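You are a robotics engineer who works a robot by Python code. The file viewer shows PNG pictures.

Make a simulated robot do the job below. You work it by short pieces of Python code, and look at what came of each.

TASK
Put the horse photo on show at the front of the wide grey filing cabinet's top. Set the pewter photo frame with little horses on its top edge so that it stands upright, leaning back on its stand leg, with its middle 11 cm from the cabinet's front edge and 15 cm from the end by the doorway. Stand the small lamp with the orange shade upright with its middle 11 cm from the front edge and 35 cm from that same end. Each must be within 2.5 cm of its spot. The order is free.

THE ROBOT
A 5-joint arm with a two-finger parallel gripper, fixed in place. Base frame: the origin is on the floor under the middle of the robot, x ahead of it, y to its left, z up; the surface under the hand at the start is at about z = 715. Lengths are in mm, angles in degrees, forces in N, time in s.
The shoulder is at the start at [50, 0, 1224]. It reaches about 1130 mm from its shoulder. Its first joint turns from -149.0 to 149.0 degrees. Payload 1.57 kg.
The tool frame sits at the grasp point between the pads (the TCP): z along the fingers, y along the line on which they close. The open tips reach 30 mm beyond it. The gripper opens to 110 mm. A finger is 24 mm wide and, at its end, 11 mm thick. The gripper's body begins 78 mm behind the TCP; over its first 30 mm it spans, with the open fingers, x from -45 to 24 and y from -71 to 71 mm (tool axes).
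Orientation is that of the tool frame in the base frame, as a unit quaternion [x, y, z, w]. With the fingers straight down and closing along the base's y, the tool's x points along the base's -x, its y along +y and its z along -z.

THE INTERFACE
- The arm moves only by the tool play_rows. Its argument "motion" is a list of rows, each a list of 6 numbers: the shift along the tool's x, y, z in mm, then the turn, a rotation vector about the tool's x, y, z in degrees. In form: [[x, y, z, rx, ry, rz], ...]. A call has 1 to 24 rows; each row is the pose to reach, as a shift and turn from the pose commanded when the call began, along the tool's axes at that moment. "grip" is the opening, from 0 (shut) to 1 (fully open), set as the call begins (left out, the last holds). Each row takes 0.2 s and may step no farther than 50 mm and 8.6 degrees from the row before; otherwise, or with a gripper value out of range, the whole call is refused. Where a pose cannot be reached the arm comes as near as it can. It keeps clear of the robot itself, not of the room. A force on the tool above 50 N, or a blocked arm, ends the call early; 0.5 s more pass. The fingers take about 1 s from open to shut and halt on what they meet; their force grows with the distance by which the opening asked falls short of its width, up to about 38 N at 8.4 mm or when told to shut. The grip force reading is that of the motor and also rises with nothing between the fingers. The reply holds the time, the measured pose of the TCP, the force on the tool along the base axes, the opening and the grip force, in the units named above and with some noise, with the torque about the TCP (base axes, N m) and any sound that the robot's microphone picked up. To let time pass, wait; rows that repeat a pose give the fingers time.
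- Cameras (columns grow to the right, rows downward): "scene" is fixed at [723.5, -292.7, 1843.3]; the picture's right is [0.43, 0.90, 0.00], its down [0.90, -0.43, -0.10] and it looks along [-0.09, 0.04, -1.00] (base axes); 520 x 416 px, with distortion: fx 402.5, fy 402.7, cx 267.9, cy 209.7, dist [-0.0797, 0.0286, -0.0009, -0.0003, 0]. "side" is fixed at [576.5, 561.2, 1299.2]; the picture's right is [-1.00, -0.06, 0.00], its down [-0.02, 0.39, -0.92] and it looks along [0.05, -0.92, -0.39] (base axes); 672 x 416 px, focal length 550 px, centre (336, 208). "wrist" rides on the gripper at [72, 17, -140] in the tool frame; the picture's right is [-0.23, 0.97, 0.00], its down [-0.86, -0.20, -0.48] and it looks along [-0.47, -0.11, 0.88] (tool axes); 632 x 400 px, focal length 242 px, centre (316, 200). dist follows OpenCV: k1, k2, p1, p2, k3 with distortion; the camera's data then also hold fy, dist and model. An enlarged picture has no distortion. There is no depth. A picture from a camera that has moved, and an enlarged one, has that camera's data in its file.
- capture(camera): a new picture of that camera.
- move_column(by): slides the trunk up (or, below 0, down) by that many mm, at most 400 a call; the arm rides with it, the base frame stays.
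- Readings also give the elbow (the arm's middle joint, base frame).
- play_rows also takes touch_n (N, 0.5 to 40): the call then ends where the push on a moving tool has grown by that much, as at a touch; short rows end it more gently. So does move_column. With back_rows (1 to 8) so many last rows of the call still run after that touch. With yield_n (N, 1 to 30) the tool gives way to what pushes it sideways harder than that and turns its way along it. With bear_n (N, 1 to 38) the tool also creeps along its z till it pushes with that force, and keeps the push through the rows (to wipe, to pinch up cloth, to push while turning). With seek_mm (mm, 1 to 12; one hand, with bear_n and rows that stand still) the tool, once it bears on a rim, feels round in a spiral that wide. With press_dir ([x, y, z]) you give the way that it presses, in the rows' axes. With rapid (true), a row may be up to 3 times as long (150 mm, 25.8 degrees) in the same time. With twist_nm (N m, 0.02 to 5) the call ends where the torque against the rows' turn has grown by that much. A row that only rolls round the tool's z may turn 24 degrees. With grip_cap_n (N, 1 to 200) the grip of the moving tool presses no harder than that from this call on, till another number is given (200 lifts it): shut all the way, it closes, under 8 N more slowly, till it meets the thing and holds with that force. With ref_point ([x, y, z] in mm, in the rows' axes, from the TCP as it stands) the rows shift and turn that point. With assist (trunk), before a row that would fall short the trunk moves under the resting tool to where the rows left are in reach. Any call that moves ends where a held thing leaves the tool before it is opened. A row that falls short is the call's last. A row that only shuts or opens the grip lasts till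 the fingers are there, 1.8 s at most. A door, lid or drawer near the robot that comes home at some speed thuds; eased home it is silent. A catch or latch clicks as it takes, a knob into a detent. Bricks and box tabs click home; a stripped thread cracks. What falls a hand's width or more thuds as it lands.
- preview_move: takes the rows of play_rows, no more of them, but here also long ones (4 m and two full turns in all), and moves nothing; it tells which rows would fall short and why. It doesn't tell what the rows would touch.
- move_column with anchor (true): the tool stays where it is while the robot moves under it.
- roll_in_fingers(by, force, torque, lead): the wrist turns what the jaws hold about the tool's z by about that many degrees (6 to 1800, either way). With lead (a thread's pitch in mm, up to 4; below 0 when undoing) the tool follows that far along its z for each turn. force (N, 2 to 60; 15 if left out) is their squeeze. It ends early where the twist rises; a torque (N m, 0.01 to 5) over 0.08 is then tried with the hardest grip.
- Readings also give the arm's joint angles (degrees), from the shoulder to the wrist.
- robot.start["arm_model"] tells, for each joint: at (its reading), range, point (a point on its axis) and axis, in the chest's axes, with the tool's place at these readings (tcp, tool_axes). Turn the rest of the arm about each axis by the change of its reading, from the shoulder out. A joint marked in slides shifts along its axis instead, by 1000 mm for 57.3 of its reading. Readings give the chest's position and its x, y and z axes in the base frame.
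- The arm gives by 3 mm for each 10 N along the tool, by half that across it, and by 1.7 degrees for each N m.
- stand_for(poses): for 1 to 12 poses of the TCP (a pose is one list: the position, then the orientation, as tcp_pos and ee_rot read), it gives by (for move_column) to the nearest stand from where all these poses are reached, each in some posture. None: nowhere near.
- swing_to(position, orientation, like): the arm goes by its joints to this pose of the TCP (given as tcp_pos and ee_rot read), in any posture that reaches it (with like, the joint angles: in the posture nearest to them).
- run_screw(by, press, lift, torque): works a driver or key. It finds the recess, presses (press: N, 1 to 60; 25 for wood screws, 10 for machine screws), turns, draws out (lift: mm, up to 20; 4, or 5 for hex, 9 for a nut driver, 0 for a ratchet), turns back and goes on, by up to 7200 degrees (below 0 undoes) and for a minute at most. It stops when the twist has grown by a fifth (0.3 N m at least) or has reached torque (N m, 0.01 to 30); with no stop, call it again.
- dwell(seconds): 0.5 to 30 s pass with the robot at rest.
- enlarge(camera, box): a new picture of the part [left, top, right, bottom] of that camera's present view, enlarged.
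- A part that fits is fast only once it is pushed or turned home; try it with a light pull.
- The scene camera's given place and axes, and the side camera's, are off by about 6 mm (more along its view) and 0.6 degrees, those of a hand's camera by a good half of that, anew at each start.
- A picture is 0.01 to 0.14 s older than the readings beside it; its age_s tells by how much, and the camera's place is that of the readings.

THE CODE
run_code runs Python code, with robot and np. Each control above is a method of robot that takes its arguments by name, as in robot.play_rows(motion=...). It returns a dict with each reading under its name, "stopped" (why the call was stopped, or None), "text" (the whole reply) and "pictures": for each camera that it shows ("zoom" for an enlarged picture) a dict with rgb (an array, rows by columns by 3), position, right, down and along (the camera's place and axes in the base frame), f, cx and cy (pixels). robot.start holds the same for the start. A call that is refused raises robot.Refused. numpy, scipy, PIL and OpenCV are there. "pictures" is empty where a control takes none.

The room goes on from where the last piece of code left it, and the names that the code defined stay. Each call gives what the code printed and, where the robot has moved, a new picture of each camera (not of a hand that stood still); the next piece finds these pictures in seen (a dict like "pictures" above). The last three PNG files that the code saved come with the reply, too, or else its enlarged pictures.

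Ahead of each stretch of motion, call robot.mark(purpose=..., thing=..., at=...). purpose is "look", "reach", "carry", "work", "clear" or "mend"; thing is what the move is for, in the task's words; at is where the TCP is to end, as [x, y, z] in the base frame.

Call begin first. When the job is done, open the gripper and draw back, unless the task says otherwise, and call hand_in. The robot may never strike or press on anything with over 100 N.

Request:
begin()

```text
The code runs in /workdir/runs/start0.
time: 0.0
tcp_pos: [396.0, -440.3, 984.8]
ee_rot: [0.0, 1.0, 0.001, 0.0]
force: [-0.3, -0.1, 1.6]
ft_torque: [-0.02, -0.03, -0.02]
grip_width: 109.9
finger_force: 0.0
joint angles: [51.8, 0.0, 0.0, 2.3, 0.0, -90.0, -51.8]
elbow: [331.9, -359.6, 1222.7]
trunk travel left (down, up): [-719.0, 251.0]
chest position: [-0.0, -0.8, 1224.7]
chest axes: [[1.0, 0.0, 0.0002], [0.0, 1.0, 0.0], [-0.0002, 0.0, 1.0]]
at 0 s; pictures: scene, wrist, side
```

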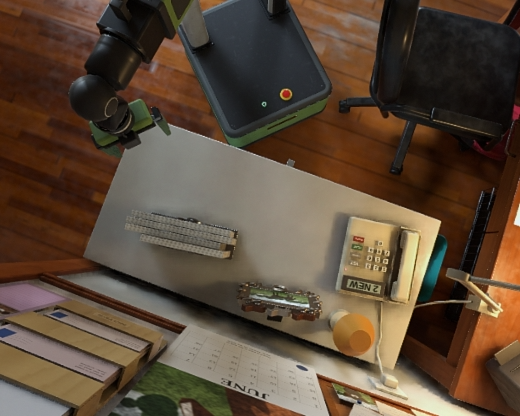

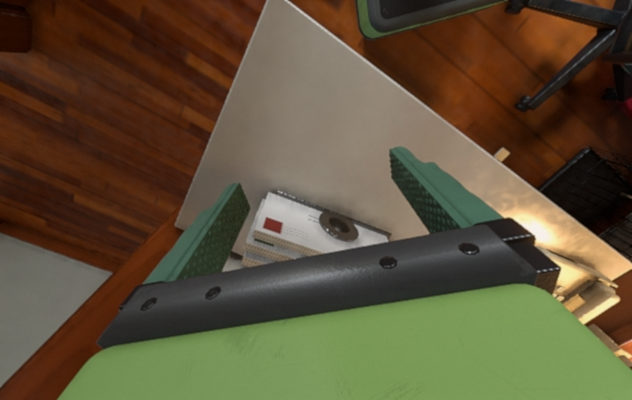

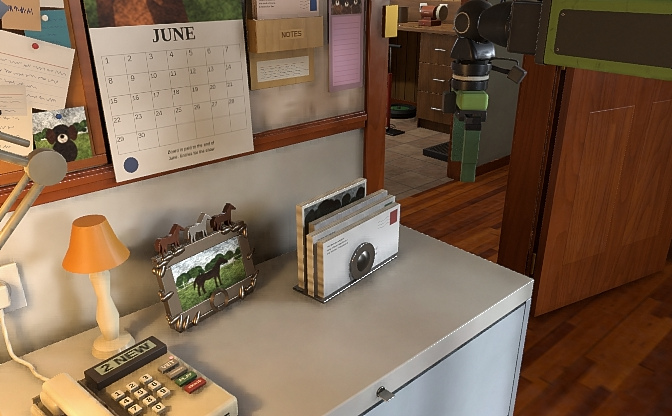

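```python
from PIL import Image
import json
S=robot.start
print({k:(v if k not in('pictures',) else None) for k,v in S.items()})
for k,p in S['pictures'].items():
    print(k,{a:(b if a!='rgb' else b.shape) for a,b in p.items()})
Z={}
def enl(name,cam,box):
    r=robot.enlarge(camera=cam,box=box)
    p=r['pictures']['zoom']; Z[name]=p
    Image.fromarray(p['rgb']).save(name+'.png')
    print(name,{a:(b if a!='rgb' else b.shape) for a,b in p.items()})
    return p
enl('sc_all','scene',[60,90,460,410])
enl('sc_fr','scene',[225,260,335,348])
enl('si_fr','side',[120,190,320,345])
```

```text
{'stopped': None, 'text': 'time: 0.0\ntcp_pos: [396.0, -440.3, 984.8]\nee_rot: [0.0, 1.0, 0.001, 0.0]\nforce: [-0.3, -0.1, 1.6]\nft_torque: [-0.02, -0.03, -0.02]\ngrip_width: 109.9\nfinger_force: 0.0\njoint angles: [51.8, 0.0, 0.0, 2.3, 0.0, -90.0, -51.8]\nelbow: [331.9, -359.6, 1222.7]\ntrunk travel left (down, up): [-719.0, 251.0]\nchest position: [-0.0, -0.8, 1224.7]\nchest axes: [[1.0, 0.0, 0.0002], [0.0, 1.0, 0.0], [-0.0002, 0.0, 1.0]]', 'time': 0.0, 'tcp_pos': [396.0, -440.3, 984.8], 'ee_rot': [0.0, 1.0, 0.001, 0.0], 'force': [-0.3, -0.1, 1.6], 'ft_torque': [-0.02, -0.03, -0.02], 'grip_width': 109.9, 'finger_force': 0.0, 'joint angles': [51.8, 0.0, 0.0, 2.3, 0.0, -90.0, -51.8], 'elbow': [331.9, -359.6, 1222.7], 'trunk travel left (down, up)': [-719.0, 251.0], 'chest position': [-0.0, -0.8, 1224.7], 'chest axes': [[1.0, 0.0, 0.0002], [0.0, 1.0, 0.0], [-0.0002, 0.0, 1.0]], 'pictures': None, 'arm_model': {'at': [51.84, 0.0, 0.0, 2.27, 0.0, -90.0, -51.83], 'range': [[-147.0, 147.0], [0.0, 0.0], [0.0, 0.0], [0.0, 22.0], [-164.0, 164.0], [-115.0, 115.0], [-172.0, 172.0]], 'point': [[50.2, 0.0, -109.9], [50.2, 0.0, 0.1], [297.4, -314.5, 0.1], [334.2, -361.4, 0.1], [334.2, -361.4, 0.1], [396.0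, -440.0, 0.1], [396.0, -440.0, -64.9]], 'axis': [[-0.0002, 0.0, -1.0], [0.0, 0.0, 0.0], [0.0, 0.0, 0.0], [0.6179, -0.7863, -0.0001], [0.6179, -0.7863, -0.0001], [-0.7863, -0.6179, 0.0002], [-0.0002, 0.0, -1.0]], 'slides': [False, False, False, True, False, False, False], 'tcp': [396.0, -440.0, -237.9], 'tool_axes': [[-1.0, 0.0, 0.0002], [0.0, 1.0, 0.0], [-0.0002, 0.0, -1.0]]}}
scene {'position': array([ 723.5, -292.7, 1843.3]), 'right': array([0.43  , 0.9028, 0.    ]), 'down': array([ 0.8986, -0.4279, -0.0973]), 'along': array([-0.0878,  0.0418, -0.9953]), 'f': 402.5, 'cx': 267.9, 'cy': 209.7, 'fy': 402.7, 'dist': array([-0.0797,  0.0286, -0.0009, -0.0003,  0.    ]), 'model': 'radial', 'age_s': 0.128, 'rgb': (416, 520, 3)}
wrist {'position': array([ 324.9, -424.3, 1126.1]), 'right': array([ 0.2288,  0.9734, -0.0011]), 'down': array([ 0.8551, -0.2004,  0.4782]), 'along': array([ 0.4653, -0.1103, -0.8782]), 'f': 241.6, 'cx': 316.0, 'cy': 200.0, 'age_s': 0.118, 'rgb': (400, 632, 3)}
side {'position': array([ 576.5,  561.2, 1299.2]), 'right': array([-0.9984, -0.0573,  0.    ]), 'down': array([-0.0226,  0.3938, -0.9189]), 'along': array([ 0.0526, -0.9174, -0.3945]), 'f': 550.2, 'cx': 336.0, 'cy': 208.0, 'age_s': 0.12, 'rgb': (416, 672, 3)}
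sc_all {'position': array([ 723.5, -292.7, 1843.3]), 'right': array([0.43  , 0.9028, 0.    ]), 'down': array([ 0.8986, -0.4279, -0.0973]), 'along': array([-0.0878,  0.0418, -0.9953]), 'f': 504.9, 'cx': 270.3, 'cy': 155.0, 'age_s': 0.128, 'rgb': (417, 520, 3)}
sc_fr {'position': array([ 723.5, -292.7, 1843.3]), 'right': array([0.43  , 0.9028, 0.    ]), 'down': array([ 0.8986, -0.4279, -0.0973]), 'along': array([-0.0878,  0.0418, -0.9953]), 'f': 1875.7, 'cx': 202.5, 'cy': -234.9, 'age_s': 0.128, 'rgb': (417, 520, 3)}
si_fr {'position': array([ 576.5,  561.2, 1299.2]), 'right': array([-0.9984, -0.0573,  0.    ]), 'down': array([-0.0226,  0.3938, -0.9189]), 'along': array([ 0.0526, -0.9174, -0.3945]), 'f': 1476.6, 'cx': 647.3, 'cy': 48.3, 'age_s': 0.12, 'rgb': (416, 672, 3)}
at 0 s; pictures: sc_all.png, sc_fr.png, si_fr.png
```

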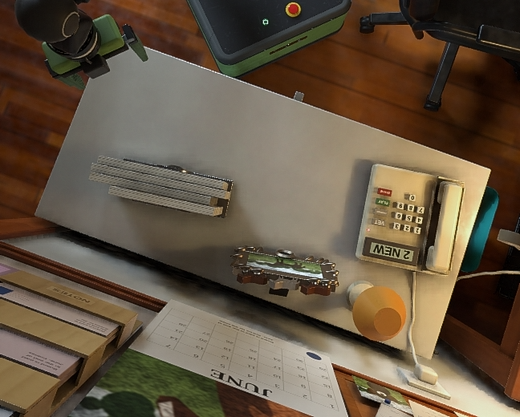

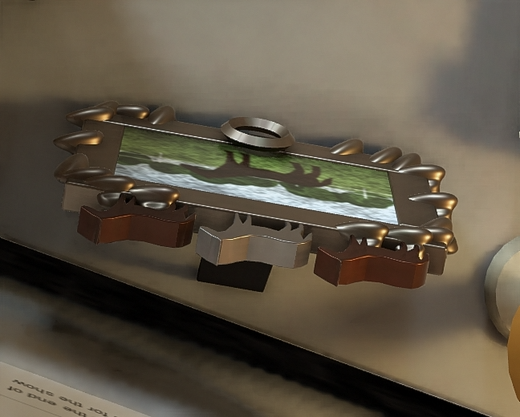

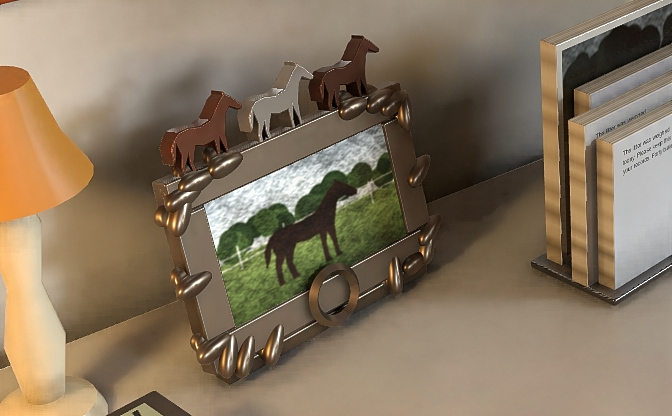

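```python
import cv2
from scipy.spatial.transform import Rotation as R
def ray(p,u,v):
    if 'dist' in p and p.get('dist') is not None:
        K=np.array([[p['f'],0,p['cx']],[0,p.get('fy',p['f']),p['cy']],[0,0,1]])
        x,y=cv2.undistortPoints(np.array([[[u,v]]],float),K,np.array(p['dist']))[0,0]
    else:
        x=(u-p['cx'])/p['f']; y=(v-p['cy'])/p['f']
    d=np.array(p['along'])+x*np.array(p['right'])+y*np.array(p['down'])
    return np.array(p['position'],float),d/np.linalg.norm(d)
def onz(p,u,v,z):
    o,d=ray(p,u,v); return o+d*(z-o[2])/d[2]
def tri(*obs):
    A=np.zeros((3,3));b=np.zeros(3);rs=[]
    for p,u,v in obs:
        o,d=ray(p,u,v);M=np.eye(3)-np.outer(d,d);A+=M;b+=M@o;rs.append((o,M))
    X=np.linalg.solve(A,b)
    return X.round(1),[round(float(np.linalg.norm(M@(X-o))),1) for o,M in rs]
def proj(p,X):
    d=np.array(X,float)-p['position'];z=d@p['along'];x=d@p['right']/z;y=d@p['down']/z
    if p.get('dist') is not None:
        k1,k2,p1,p2,k3=p['dist'];r2=x*x+y*y;s=1+k1*r2+k2*r2*r2+k3*r2**3
        x,y=x*s+2*p1*x*y+p2*(r2+2*x*x),y*s+p1*(r2+2*y*y)+2*p2*x*y
    return np.array([p['cx']+p['f']*x,p['cy']+p.get('fy',p['f'])*y])
def up(name,s=2):
    im=Image.fromarray(Z[name]['rgb']); im.resize((im.width*s,im.height*s),Image.LANCZOS).save(name+'.png')
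np.set_printoptions(suppress=True,precision=2)
def enl(name,cam,box,s=2):
    r=robot.enlarge(camera=cam,box=box)
    p=r['pictures']['zoom']; Z[name]=p
    up(name,s)
    return p
enl('sc_lamp','scene',[305,285,400,361])
enl('si_lamp','side',[0,200,270,367])
enl('si_rack','side',[270,160,550,333])
```

```text
at 0 s; pictures: sc_lamp.png, si_lamp.png, si_rack.png
```

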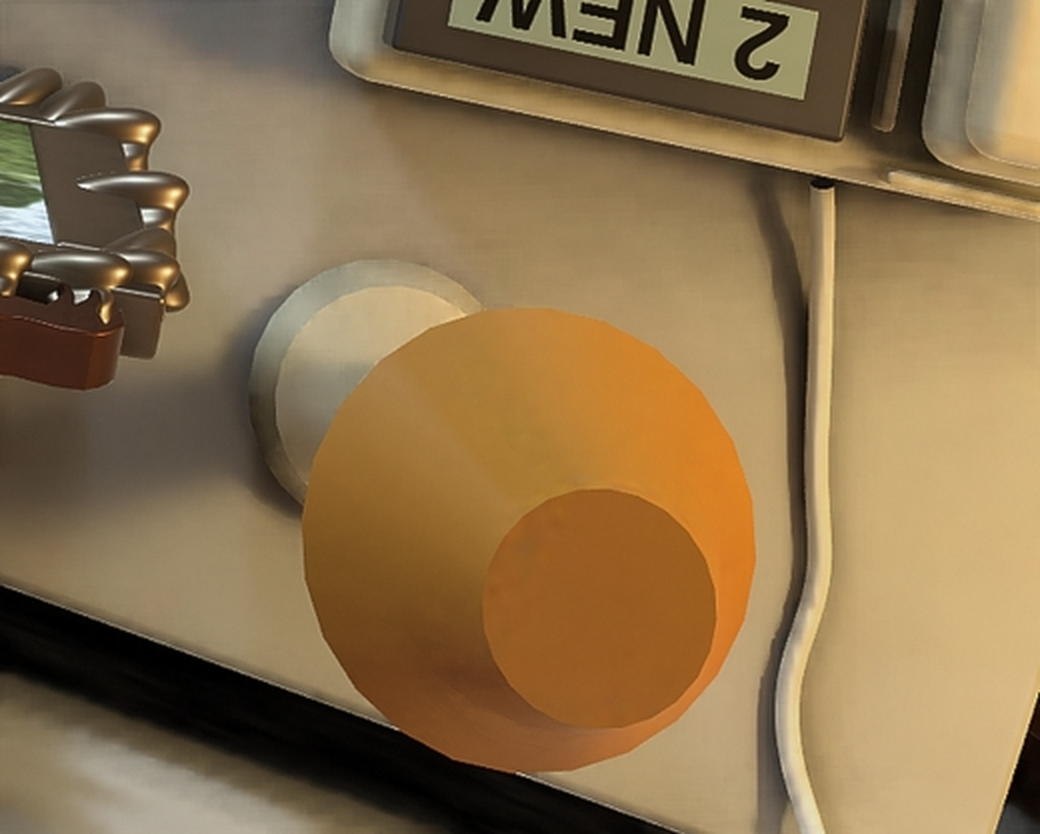

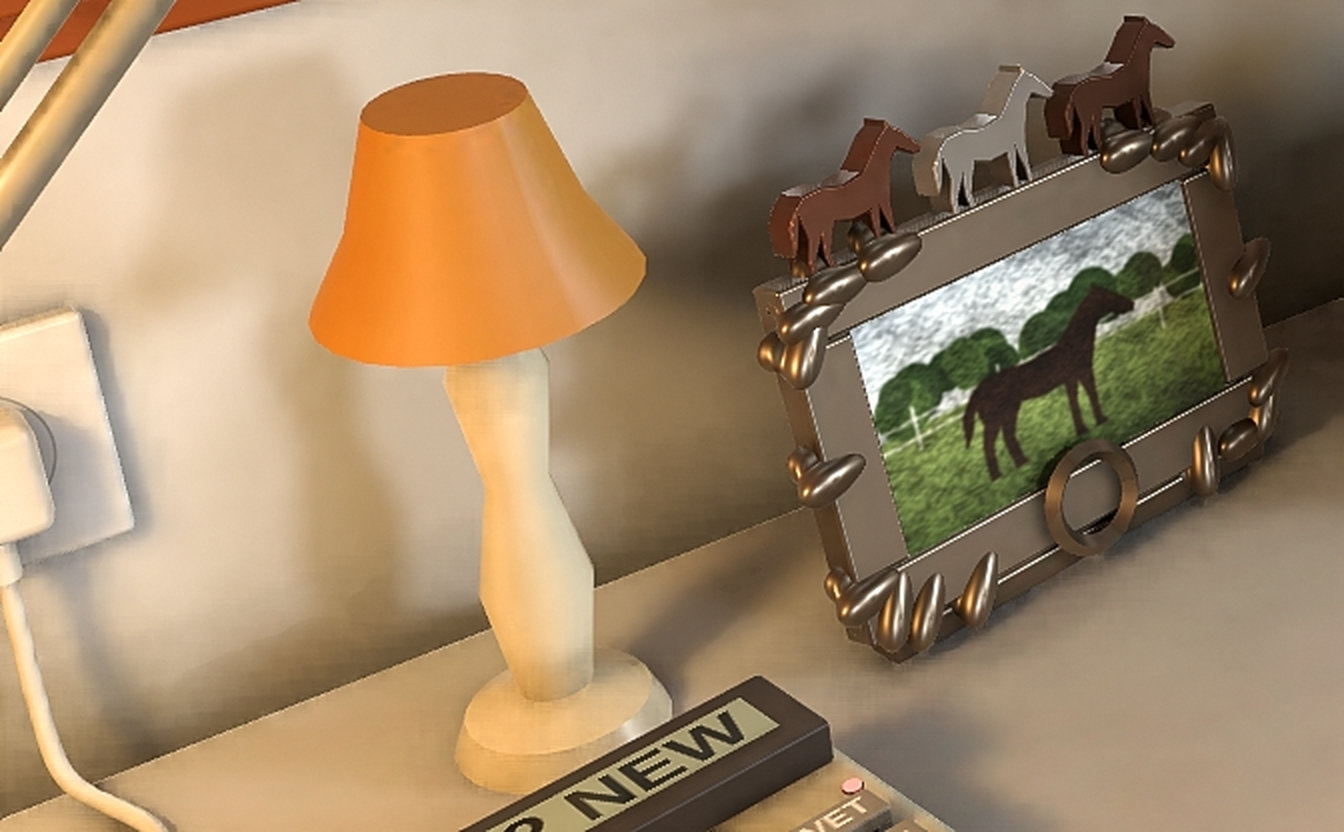

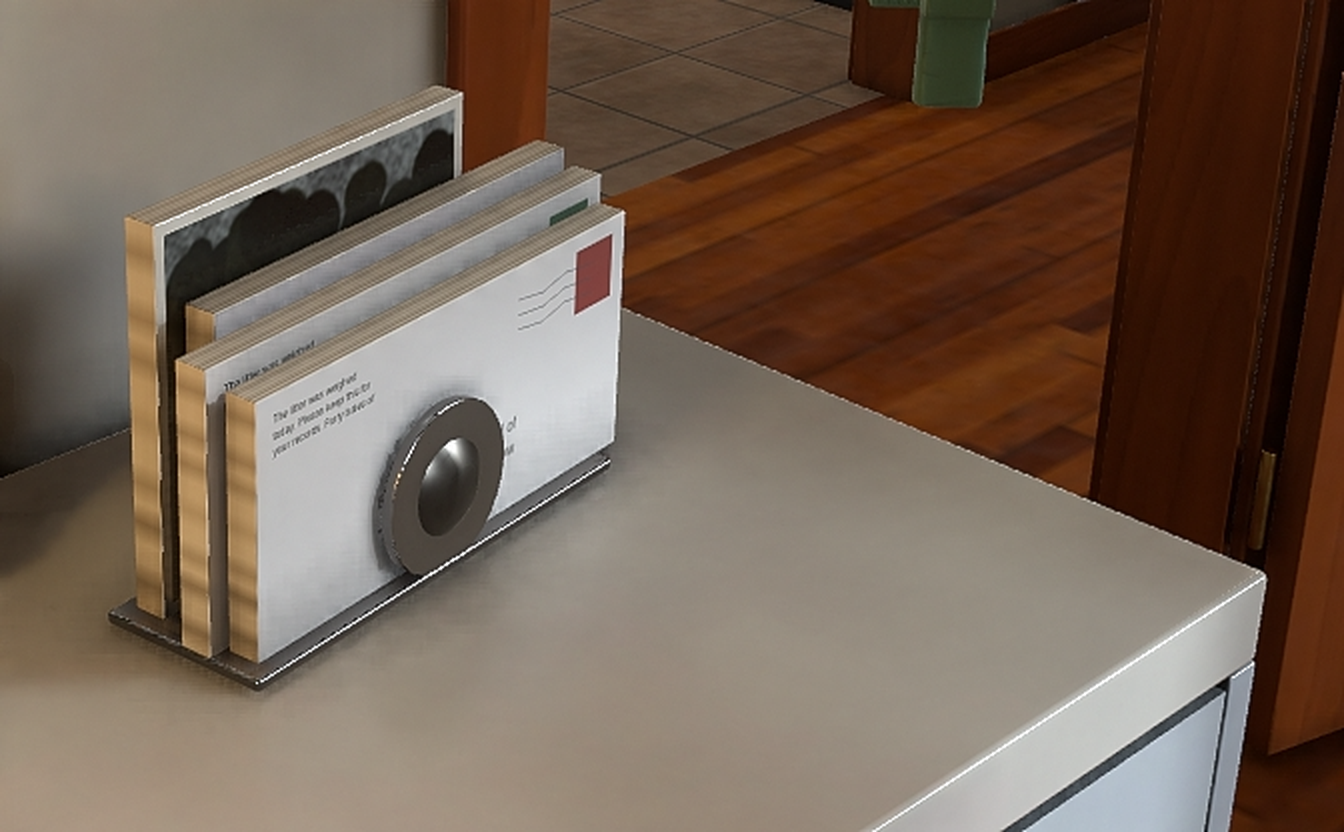

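```python
P=S['pictures'];sc,si,wr=P['scene'],P['side'],P['wrist']
h=lambda u,v:((u+.5)/2-.5,(v+.5)/2-.5)
print('corner door-front: side',onz(Z['si_rack'],*h(1265,573),715),'wrist',onz(wr,274,-8,715))
print('wrist edges',[onz(wr,u,v,715) for u,v in [(269,0),(177,226),(287,0),(631,262),(500,164)]])
for n,(u,v) in dict(bl=(35,214),fr=(490,168),br=(430,358),f1=(150,49),f2=(300,101),l1=(82,92)).items(): print(n,onz(Z['sc_all'],u,v,715))
print('side edge',[onz(Z['si_rack'],*h(u,v),715) for u,v in [(625,309),(875,829),(0,477)]])
print('lamp top',tri((Z['sc_lamp'],*h(600,608)),(Z['si_lamp'],*h(443,103))))
print('lamp shade bottom',tri((Z['sc_lamp'],*h(529,540)),(Z['si_lamp'],*h(478,292))))
print('lamp base top',tri((Z['sc_lamp'],*h(390,400)),(Z['si_lamp'],*h(560,700))))
F={'ptl':((400,225),(205,205)),'ptr':((117,173),(384,125)),'pbl':((388,171),(237,329)),'pbr':((123,125),(407,234))}
for k,(a,b) in F.items(): print(k,tri((Z['sc_fr'],*a),(Z['si_fr'],*b)))
enl('sc_fr','scene',[228,265,330,346]);enl('si_fr','side',[110,195,340,337]);enl('sc_l','scene',[70,110,270,270])
```

```text
corner door-front: side [ 225.23 -448.47  715.  ] wrist [ 225.88 -458.4   715.  ]
wrist edges [array([ 232.25, -467.47,  715.  ]), array([ 536.74, -768.61,  715.  ]), array([ 237.76, -444.06,  715.  ]), array([858.82, 177.16, 715.  ]), array([ 546.45, -138.4 ,  715.  ])]
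bl [ 518.18 -773.46  715.  ]
fr [861.96 186.33 715.  ]
br [1170.16 -123.29  715.  ]
f1 [ 284.96 -389.31  715.  ]
f2 [ 541.79 -131.55  715.  ]
l1 [ 310.02 -569.86  715.  ]
side edge [array([ 487.23, -703.9 ,  715.  ]), array([ 418.06, -253.92,  715.  ]), array([ 784.03, -502.77,  715.  ])]
lamp top (array([ 999.2, -194.1,  943.1]), [5.1, 5.1])
lamp shade bottom (array([ 999.7, -194.4,  876.2]), [5.4, 5.4])
lamp base top (array([ 998.2, -195. ,  716.7]), [6.2, 6.2])
ptl (array([ 905.2, -259.5,  828.8]), [4.9, 4.9])
ptr (array([ 816.1, -384. ,  828. ]), [4.8, 4.8])
pbl (array([ 890.4, -249.5,  741.2]), [5.3, 5.3])
pbr (array([ 801.8, -376.7,  742.5]), [6.4, 6.4])
at 0 s; pictures: sc_fr.png, si_fr.png, sc_l.png
```

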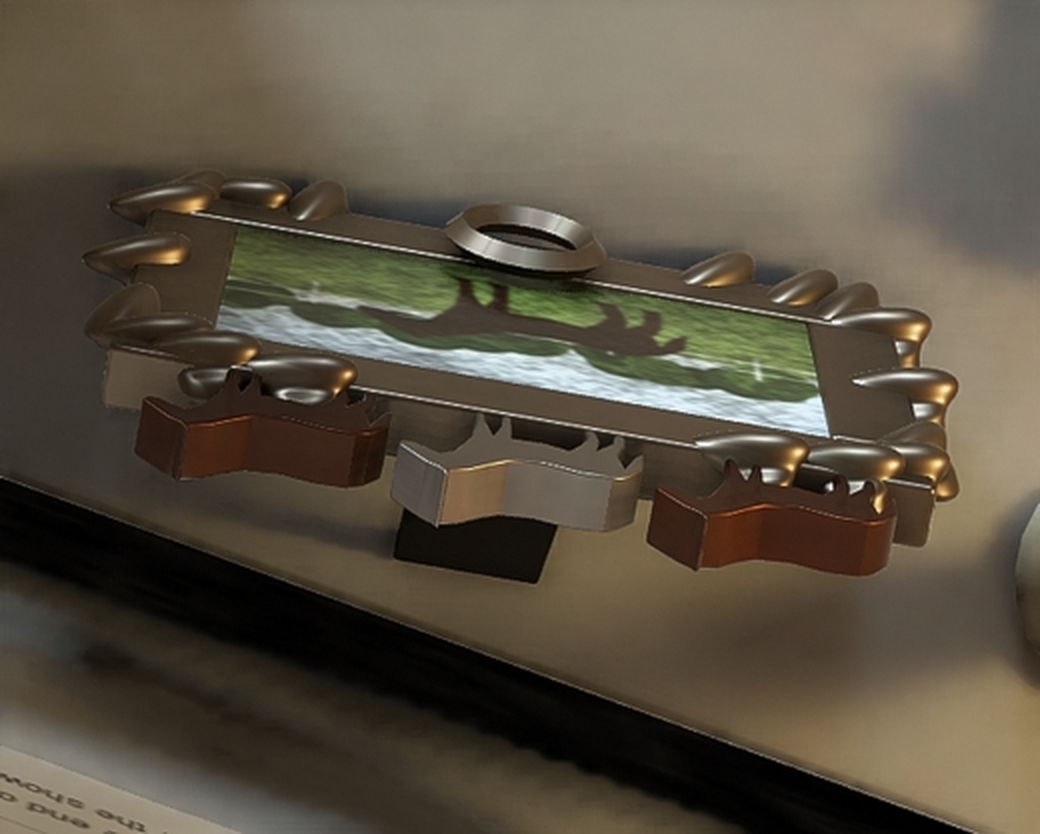

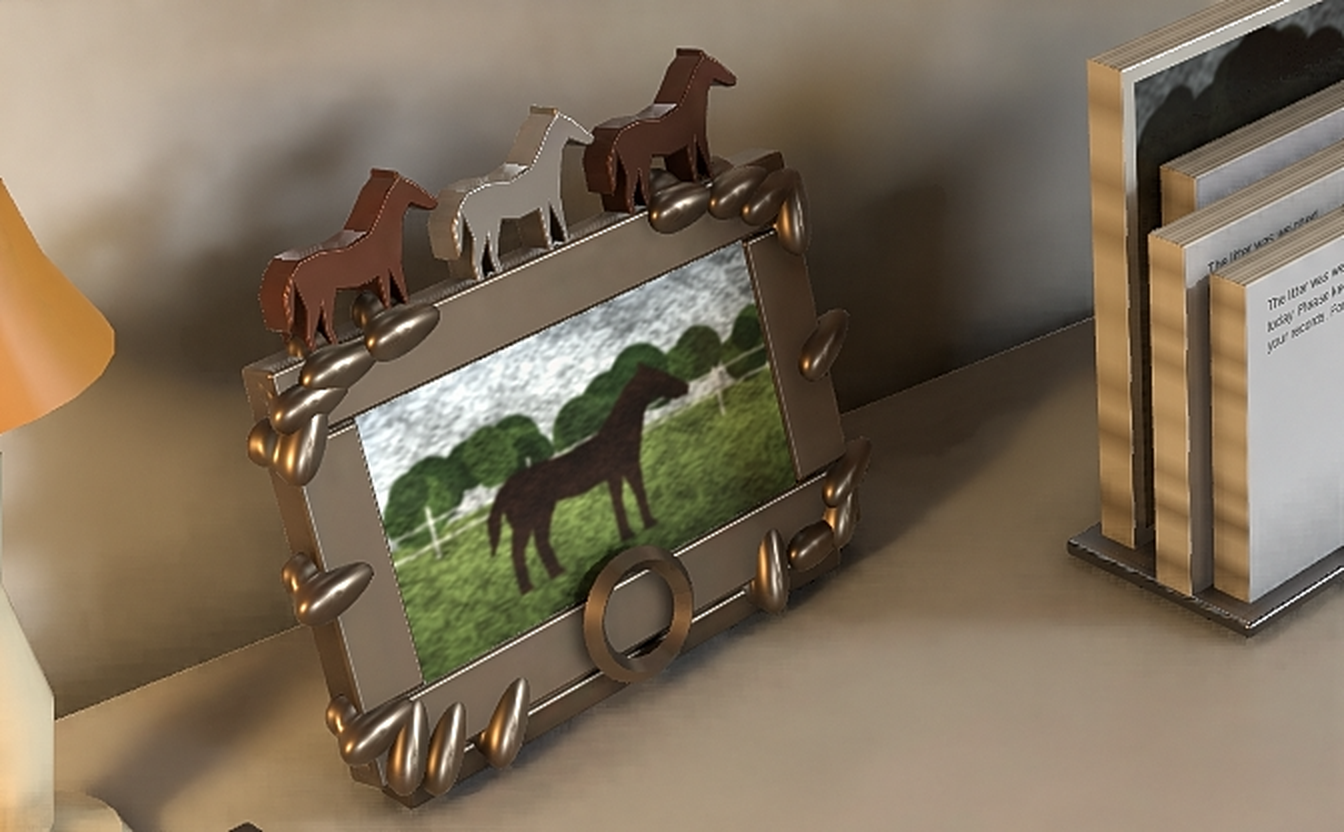

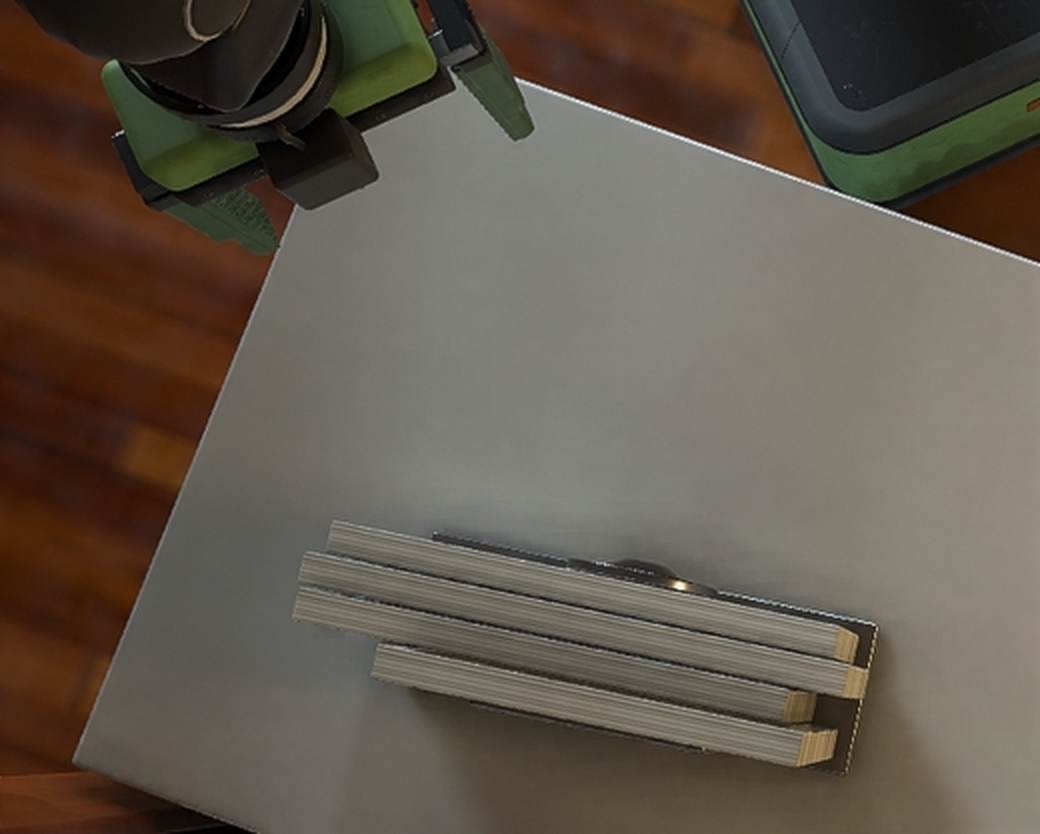

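```python
enl('sc_g','scene',[85,85,185,165]);enl('si_g','side',[400,85,560,195]);enl('wr_a','wrist',[160,0,480,280])
for k in ['sc_g','si_g','wr_a']: print(Z[k]['rgb'].shape,Z[k]['f'],Z[k]['position'])
```

```text
(417, 520, 3) 2019.5 [ 723.5 -292.7 1843.3]
(416, 672, 3) 2080.7 [ 576.5  561.2 1299.2]
(400, 632, 3) 345.1 [ 324.9 -424.3 1126.1]
at 0 s; pictures: sc_g.png, si_g.png, wr_a.png
```

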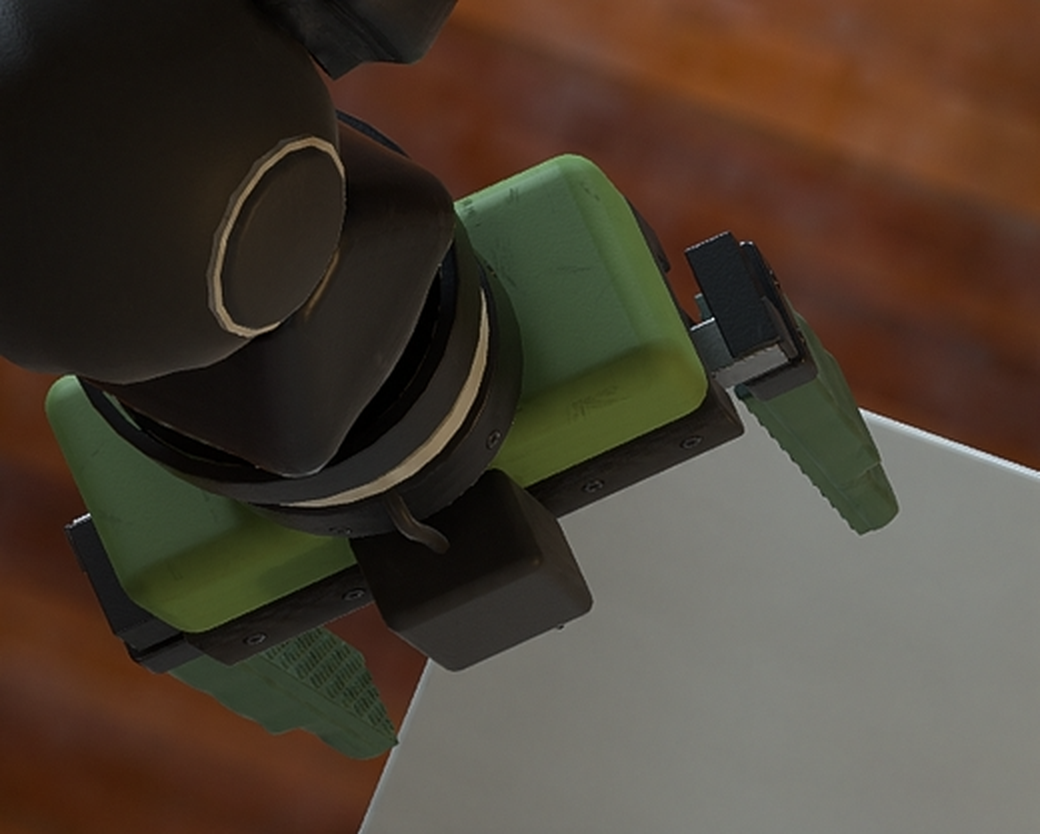

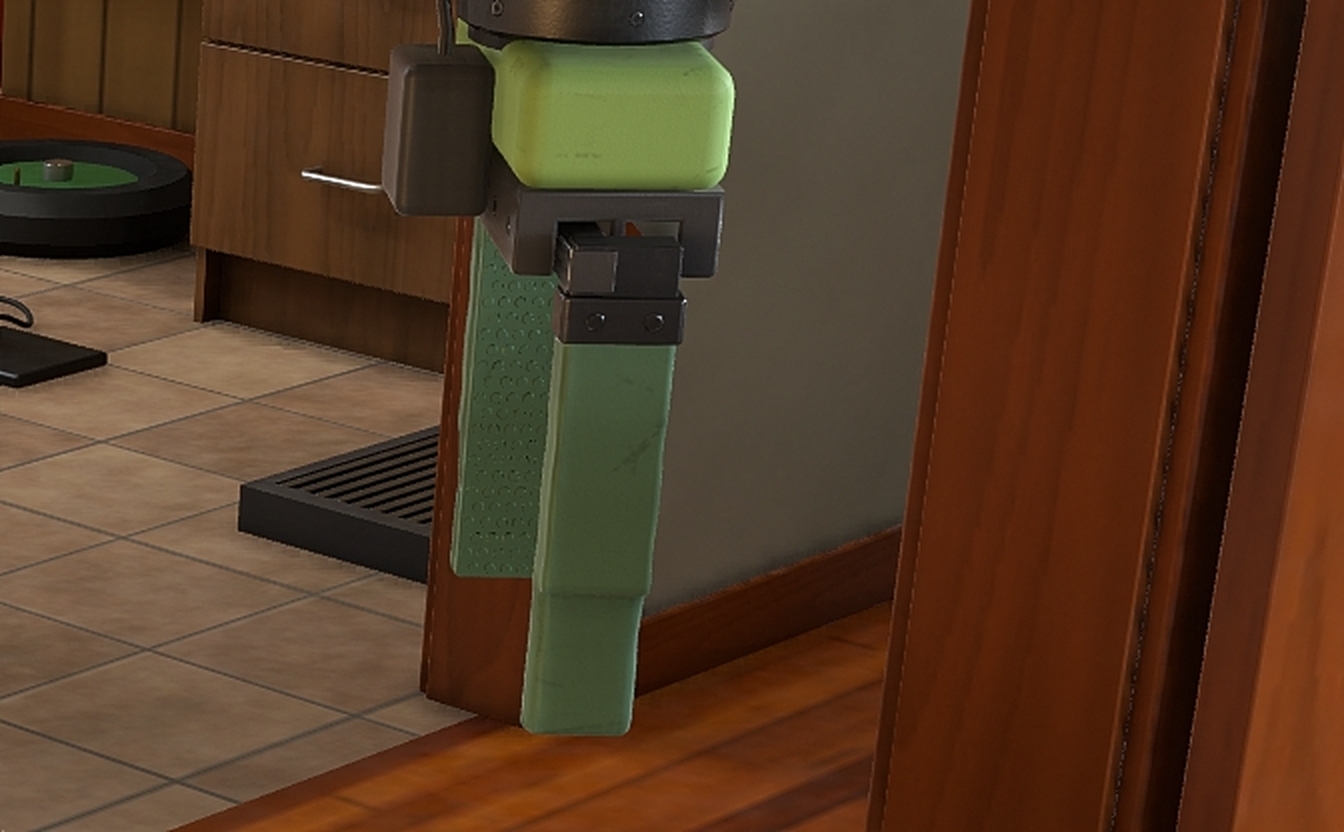

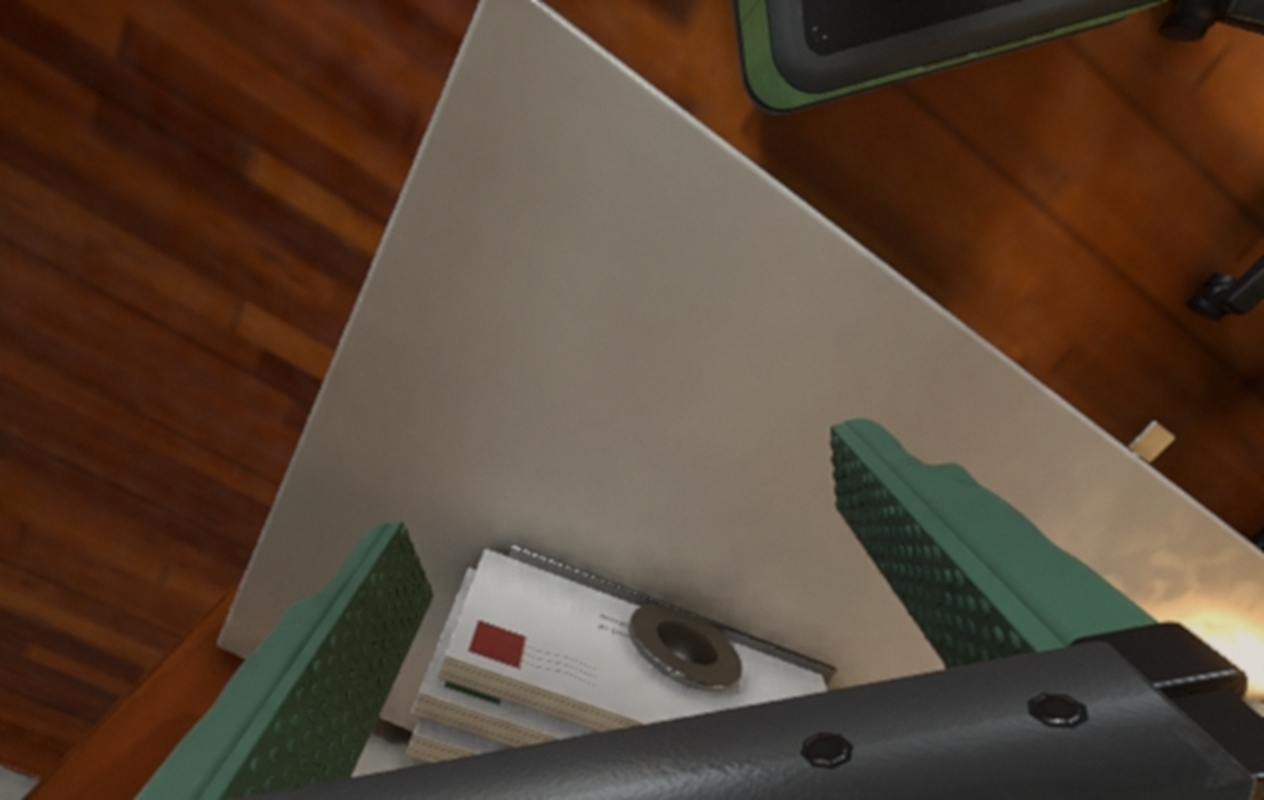

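```python
from scipy.optimize import least_squares
def camof(n): return {'sc':0,'si':1,'wr':2}[n[:2]]
def corr(p,c):
    q=dict(p);B=np.array([p['right'],p['down'],p['along']]).T
    q['position']=np.array(p['position'])+B@c[:3]
    B2=B@R.from_rotvec(np.radians(c[3:])).as_matrix()
    q['right'],q['down'],q['along']=B2.T
    return q
obs={ # pixel in 2x pictures
'ptl':[('sc_fr',829,437),('si_fr',356,416)],'ptr':[('sc_fr',215,330),('si_fr',741,240)],
'pbl':[('sc_fr',808,324),('si_fr',425,684)],'pbr':[('sc_fr',237,224),('si_fr',795,479)],
'rk_r':[('sc_l',879,624),('si_rack',258,685),('wr_a',836,669)],
'rk_l':[('sc_l',434,533),('si_rack',611,458),('wr_a',513,545)],
'env_l':[('sc_l',333,521),('si_rack',624,211),('wr_a',445,657)],
'env_r':[('sc_l',840,628),('si_rack',254,401)],
'pho_r':[('sc_l',803,731),('si_rack',153,224)],
'pho_l':[('sc_l',378,644),('si_rack',462,92)],
}
known=[('sc_g',398,743,[408,-495.3,954.8]),('sc_g',863,536,[408,-385.3,954.8]),('si_g',451,577,[408,-495.3,954.8]),('si_g',576,736,[396,-376,954.8]),
('wr_a',403,522,[384,-495.3,954.8]),('wr_a',434,594,[408,-495.3,954.8]),('wr_a',831,427,[384,-385.3,954.8]),('wr_a',835,505,[408,-385.3,954.8])]
# cabinet edges: (pic,u,v,which) which: f front, l left(door), b back, r right
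edges=[('sc_l',520,80,'f'),('sc_l',1039,263,'f'),('sc_l',297,205,'l'),('sc_l',74,764,'l'),('sc_l',74,764,'b'),('sc_all',980,336,'f'),('sc_all',980,336,'r'),('sc_all',861,717,'r'),('sc_all',861,717,'b'),('sc_lamp',0,585,'b'),('sc_lamp',680,833,'b'),
('si_rack',1266,573,'f'),('si_rack',1266,573,'l'),('si_rack',625,309,'l'),('si_rack',875,831,'f'),('si_rack',0,477,'b'),('si_lamp',0,820,'b'),('si_lamp',800,509,'b'),
('wr_a',481,0,'l'),('wr_a',217,644,'l'),('wr_a',217,644,'b'),('wr_a',538,0,'f'),('wr_a',1263,550,'f')]
names=list(obs)
def unpack(x): return x[:18].reshape(3,6),x[18:24],x[24:].reshape(-1,3)
def res(x):
    C,cab,X=unpack(x);r=[]
    for i in range(3):
        s=np.array([4,4,7,.4,.4,.4])*(1 if i<2 else .55); r+=list(C[i]/s)
    cp={n:corr(Z[n],C[camof(n)]) for n in Z}
    def rr(n,u,v,Xp,s):
        o,d=ray(cp[n],u/2,v/2);e=(Xp-o)-d*(d@(Xp-o));return list(e/s)
    for k,Xp in zip(names,X):
        for n,u,v in obs[k]: r+=rr(n,u,v,Xp,1.5 if n[:2]=='wr' else .8)
    for n,u,v,Xp in known: r+=rr(n,u,v,np.array(Xp),1.5)
    ox,oy,zt,th,W,D=cab;a=np.array([np.cos(th),np.sin(th)]);b=np.array([np.sin(th),-np.cos(th)])
    for n,u,v,w in edges:
        q=onz(cp[n],u/2,v/2,zt)[:2]-[ox,oy]
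        r.append({'f':q@b,'l':q@a,'b':q@b-D,'r':q@a-W}[w]/1.5)
    r.append((zt-715)/4)
    return np.array(r)
x0=np.r_[np.zeros(18),[222,-455,715,np.pi/4,910,435],np.concatenate([tri(*[(Z[n],u/2,v/2) for n,u,v in obs[k]])[0] for k in names])]
sol=least_squares(res,x0);C,cab,X=unpack(sol.x)
print(C,cab,np.degrees(cab[3]),sol.cost);print(dict(zip(names,X)));print(np.abs(sol.fun).max())
cov=np.linalg.inv(sol.jac.T@sol.jac);print(np.sqrt(np.diag(cov))[18:36])
cz=lambda n:corr(Z[n],C[camof(n)])
def T(*o): return tri(*[(cz(n),u/2,v/2) for n,u,v in o])
print('lamp top',T(('sc_lamp',600,608),('si_lamp',443,103)))
print('lamp shade bottom',T(('sc_lamp',529,540),('si_lamp',478,292)))
print('lamp base top',T(('sc_lamp',390,400),('si_lamp',560,700)))
for k,o in dict(tlb=[('sc_fr',923,546),('si_fr',244,368)],tlf=[('sc_fr',934,485),('si_fr',272,377)],trb=[('sc_fr',104,405),('si_fr',757,148)],trf=[('sc_fr',108,350),('si_fr',781,154)],ear=[('sc_fr',447,470),('si_fr',553,108)],earb=[('sc_fr',437,526),('si_fr',531,105)]).items(): print(k,T(*o))
print('leg',onz(cz('sc_fr'),394/2,558/2,cab[2]),onz(cz('sc_fr'),538/2,583/2,cab[2]))
print('bottom corner',onz(cz('si_fr'),412/2,808/2,cab[2]+2))
```

```text
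[[ 3.43  4.77  5.56 -0.15  0.28 -0.21]
 [-0.82  0.99  4.57  0.25  0.05  0.13]
 [ 1.07 -2.82  4.69 -0.04  0.04 -0.02]] [ 223.28 -458.26  712.95    0.79  917.78  439.12] 45.094514638010516 13.214613333835855
{'ptl': array([ 907.5 , -256.65,  836.25]), 'ptr': array([ 820.8 , -380.3 ,  835.96]), 'pbl': array([ 893.62, -246.08,  750.77]), 'pbr': array([ 806.28, -370.84,  751.99]), 'rk_r': array([ 652.02, -339.71,  718.01]), 'rk_l': array([ 502.85, -538.02,  719.53]), 'env_l': array([ 500.82, -554.47,  837.6 ]), 'env_r': array([ 653.59, -352.24,  838.35]), 'pho_r': array([ 694.09, -383.38,  898.54]), 'pho_l': array([ 575.03, -542.63,  897.47])}
1.565429005845317
[1.26 1.49 1.73 0.   4.32 2.17 2.48 2.02 1.65 2.05 1.74 1.64 2.49 2.05
 1.92 2.05 1.77 1.89]
lamp top (array([1000.3, -191.7,  948.9]), [0.0, 0.0])
lamp shade bottom (array([1000.9, -191.8,  882.8]), [0.1, 0.1])
lamp base top (array([ 999.7, -191.9,  725.6]), [0.4, 0.4])
tlb (array([ 935.9, -248.4,  855.8]), [0.3, 0.3])
tlf (array([ 924.1, -239.9,  857.8]), [0.1, 0.1])
trb (array([ 822.2, -410.1,  855.6]), [1.4, 1.4])
trf (array([ 811.7, -403.5,  856.6]), [0.5, 0.5])
ear (array([ 865.9, -340.3,  899.5]), [0.3, 0.3])
earb (array([ 875.9, -348. ,  897. ]), [0.4, 0.4])
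leg [ 907.86 -373.12  712.95] [ 930.56 -340.67  712.95]
bottom corner [ 897.25 -233.28  714.95]
at 0 s; pictures: none, as the robot has not moved
```

```python
for m in ([[0,0,10*i,0,0,0] for i in range(1,16)],[[0,0,-10*i,0,0,0] for i in range(1,16)]):
    r=robot.preview_move(motion=m);print(r['text']);print({k:v for k,v in r.items() if k not in('text','pictures')})
enl('sc_w','scene',[130,256,330,416]);enl('si_w','side',[60,0,400,210]);enl('si_ph','side',[0,270,250,416])
```

```text
would fall short: row 1, 2, 3, 4, 5, 6, 7, 8, 9, 10, 11, 12, 13, 14, 15 (row 1: the arm can't take that pose from this posture; short by 10.0 mm and 0.0 degrees; the last pose is in reach with the trunk moved by -150.0 mm; with assist the robot looks for a place from which the rows are in reach)
{'stopped': None, 'would fall short': "row 1, 2, 3, 4, 5, 6, 7, 8, 9, 10, 11, 12, 13, 14, 15 (row 1: the arm can't take that pose from this posture; short by 10.0 mm and 0.0 degrees; the last pose is in reach with the trunk moved by -150.0 mm; with assist the robot looks for a place from which the rows are in reach)"}
would fall short: row 1, 2, 3, 4, 5, 6, 7, 8, 9, 10, 11, 12, 13, 14, 15 (row 1: the arm can't take that pose from this posture; short by 10.0 mm and 0.0 degrees; the last pose is in reach with the trunk moved by 150.0 mm; with assist the robot looks for a place from which the rows are in reach)
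{'stopped': None, 'would fall short': "row 1, 2, 3, 4, 5, 6, 7, 8, 9, 10, 11, 12, 13, 14, 15 (row 1: the arm can't take that pose from this posture; short by 10.0 mm and 0.0 degrees; the last pose is in reach with the trunk moved by 150.0 mm; with assist the robot looks for a place from which the rows are in reach)"}
at 0 s; pictures: scene, wrist, side, sc_w.png, si_w.png, si_ph.png
```

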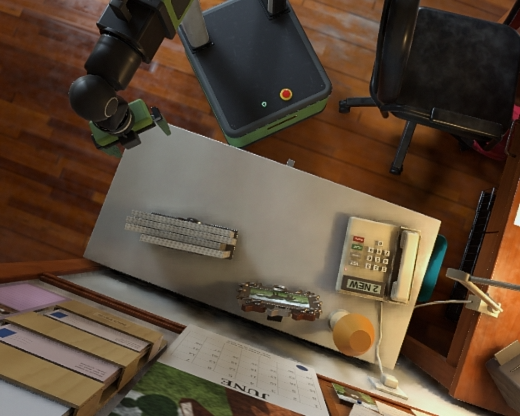

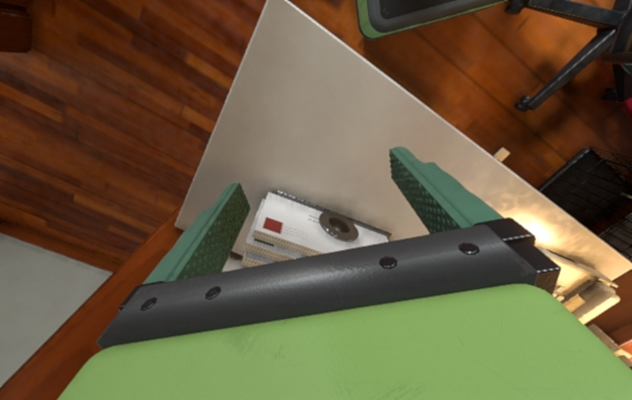

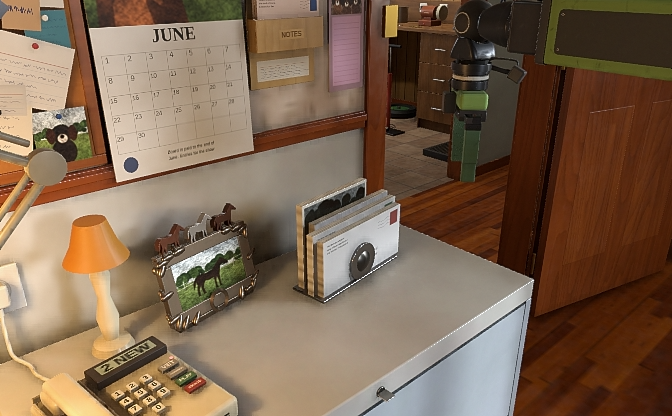

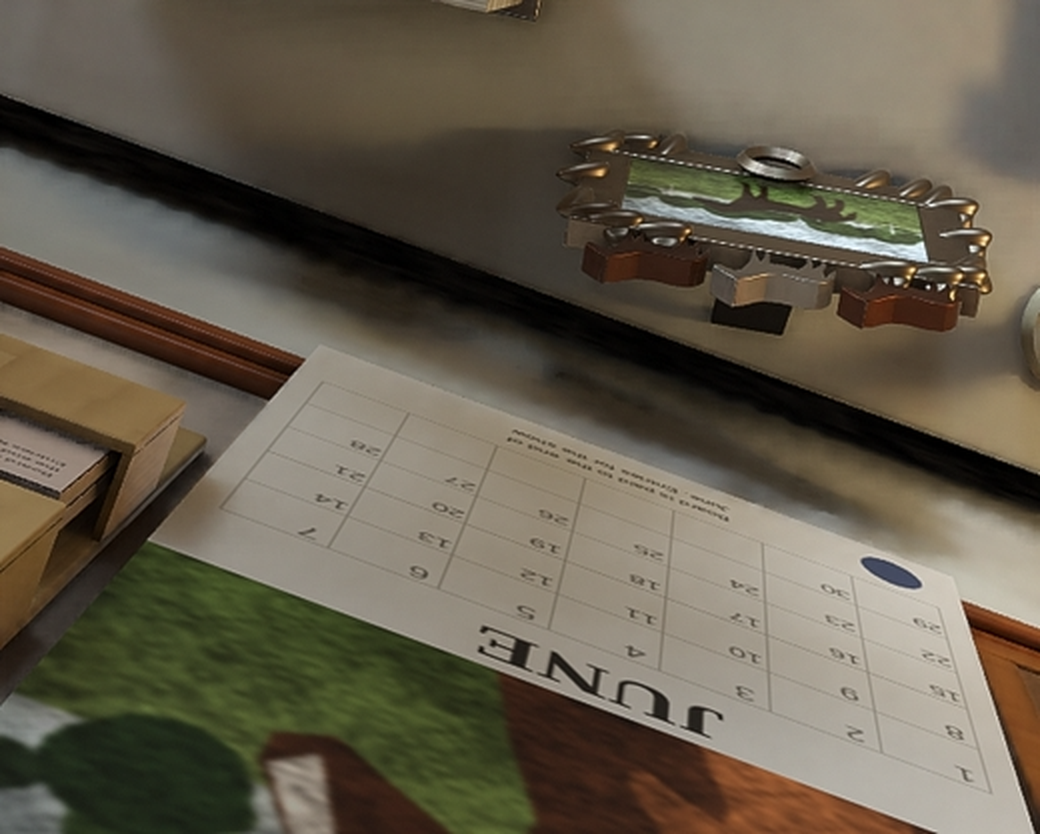

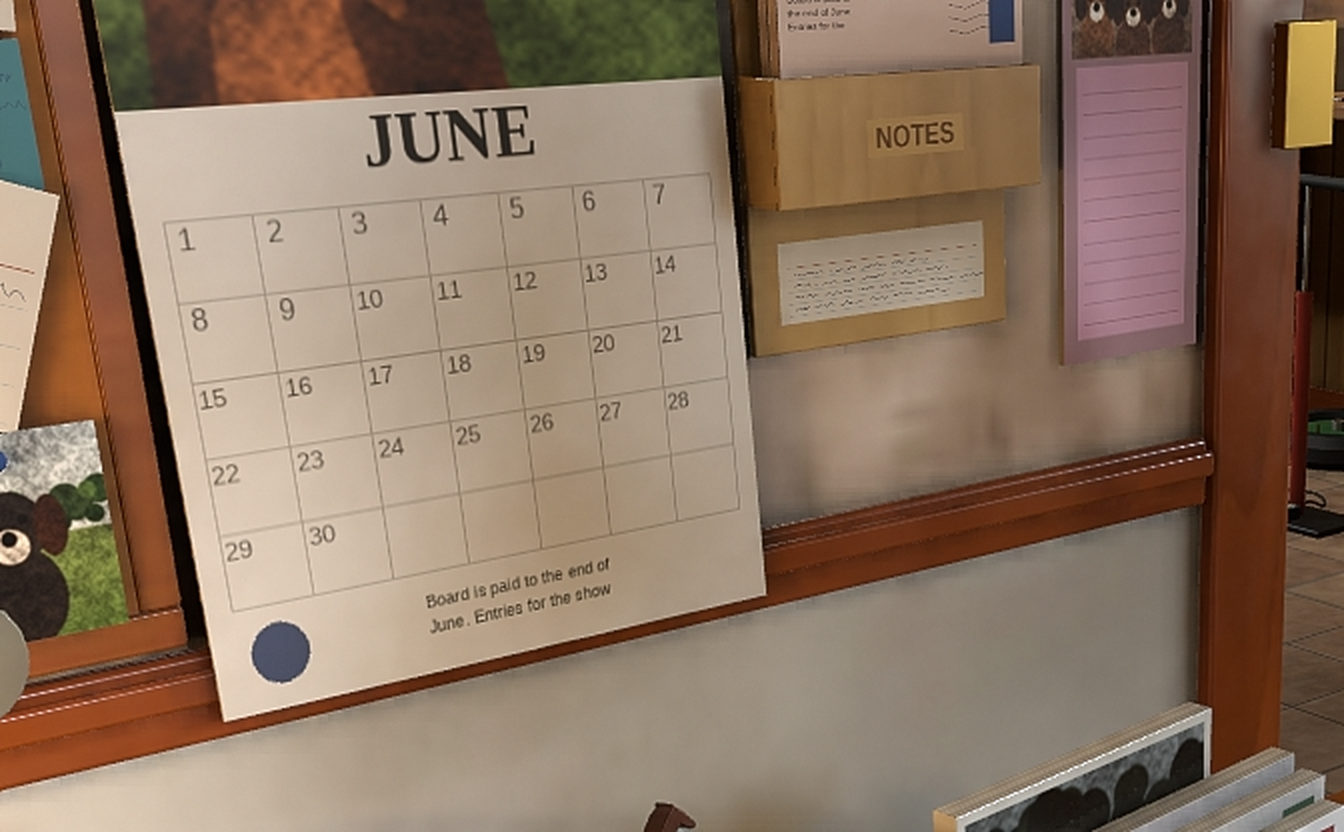

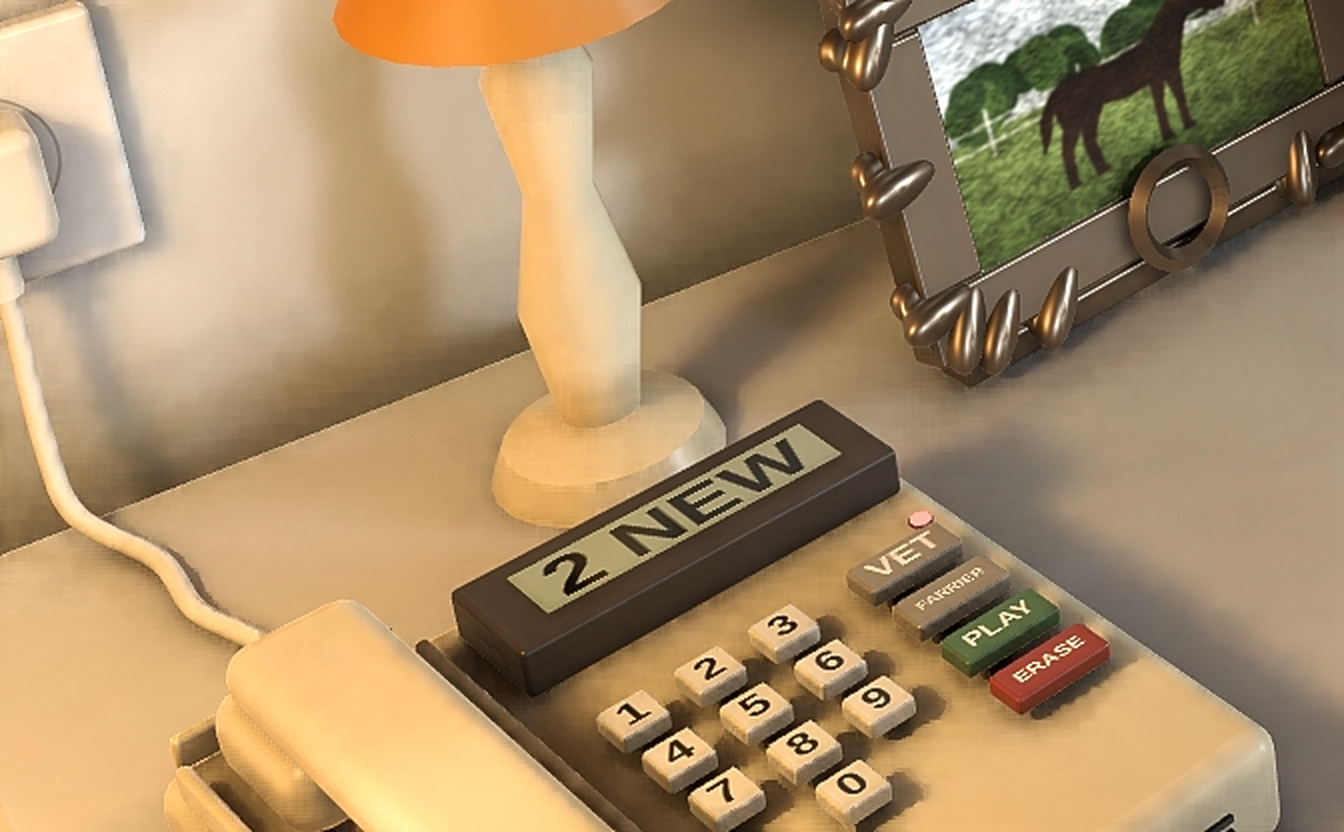

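```python
enl('sc_ph','scene',[310,190,520,358]);enl('si_arm','side',[420,0,672,156]);enl('sc_arm','scene',[50,0,350,240])
```

```text
at 0 s; pictures: sc_ph.png, si_arm.png, sc_arm.png
```

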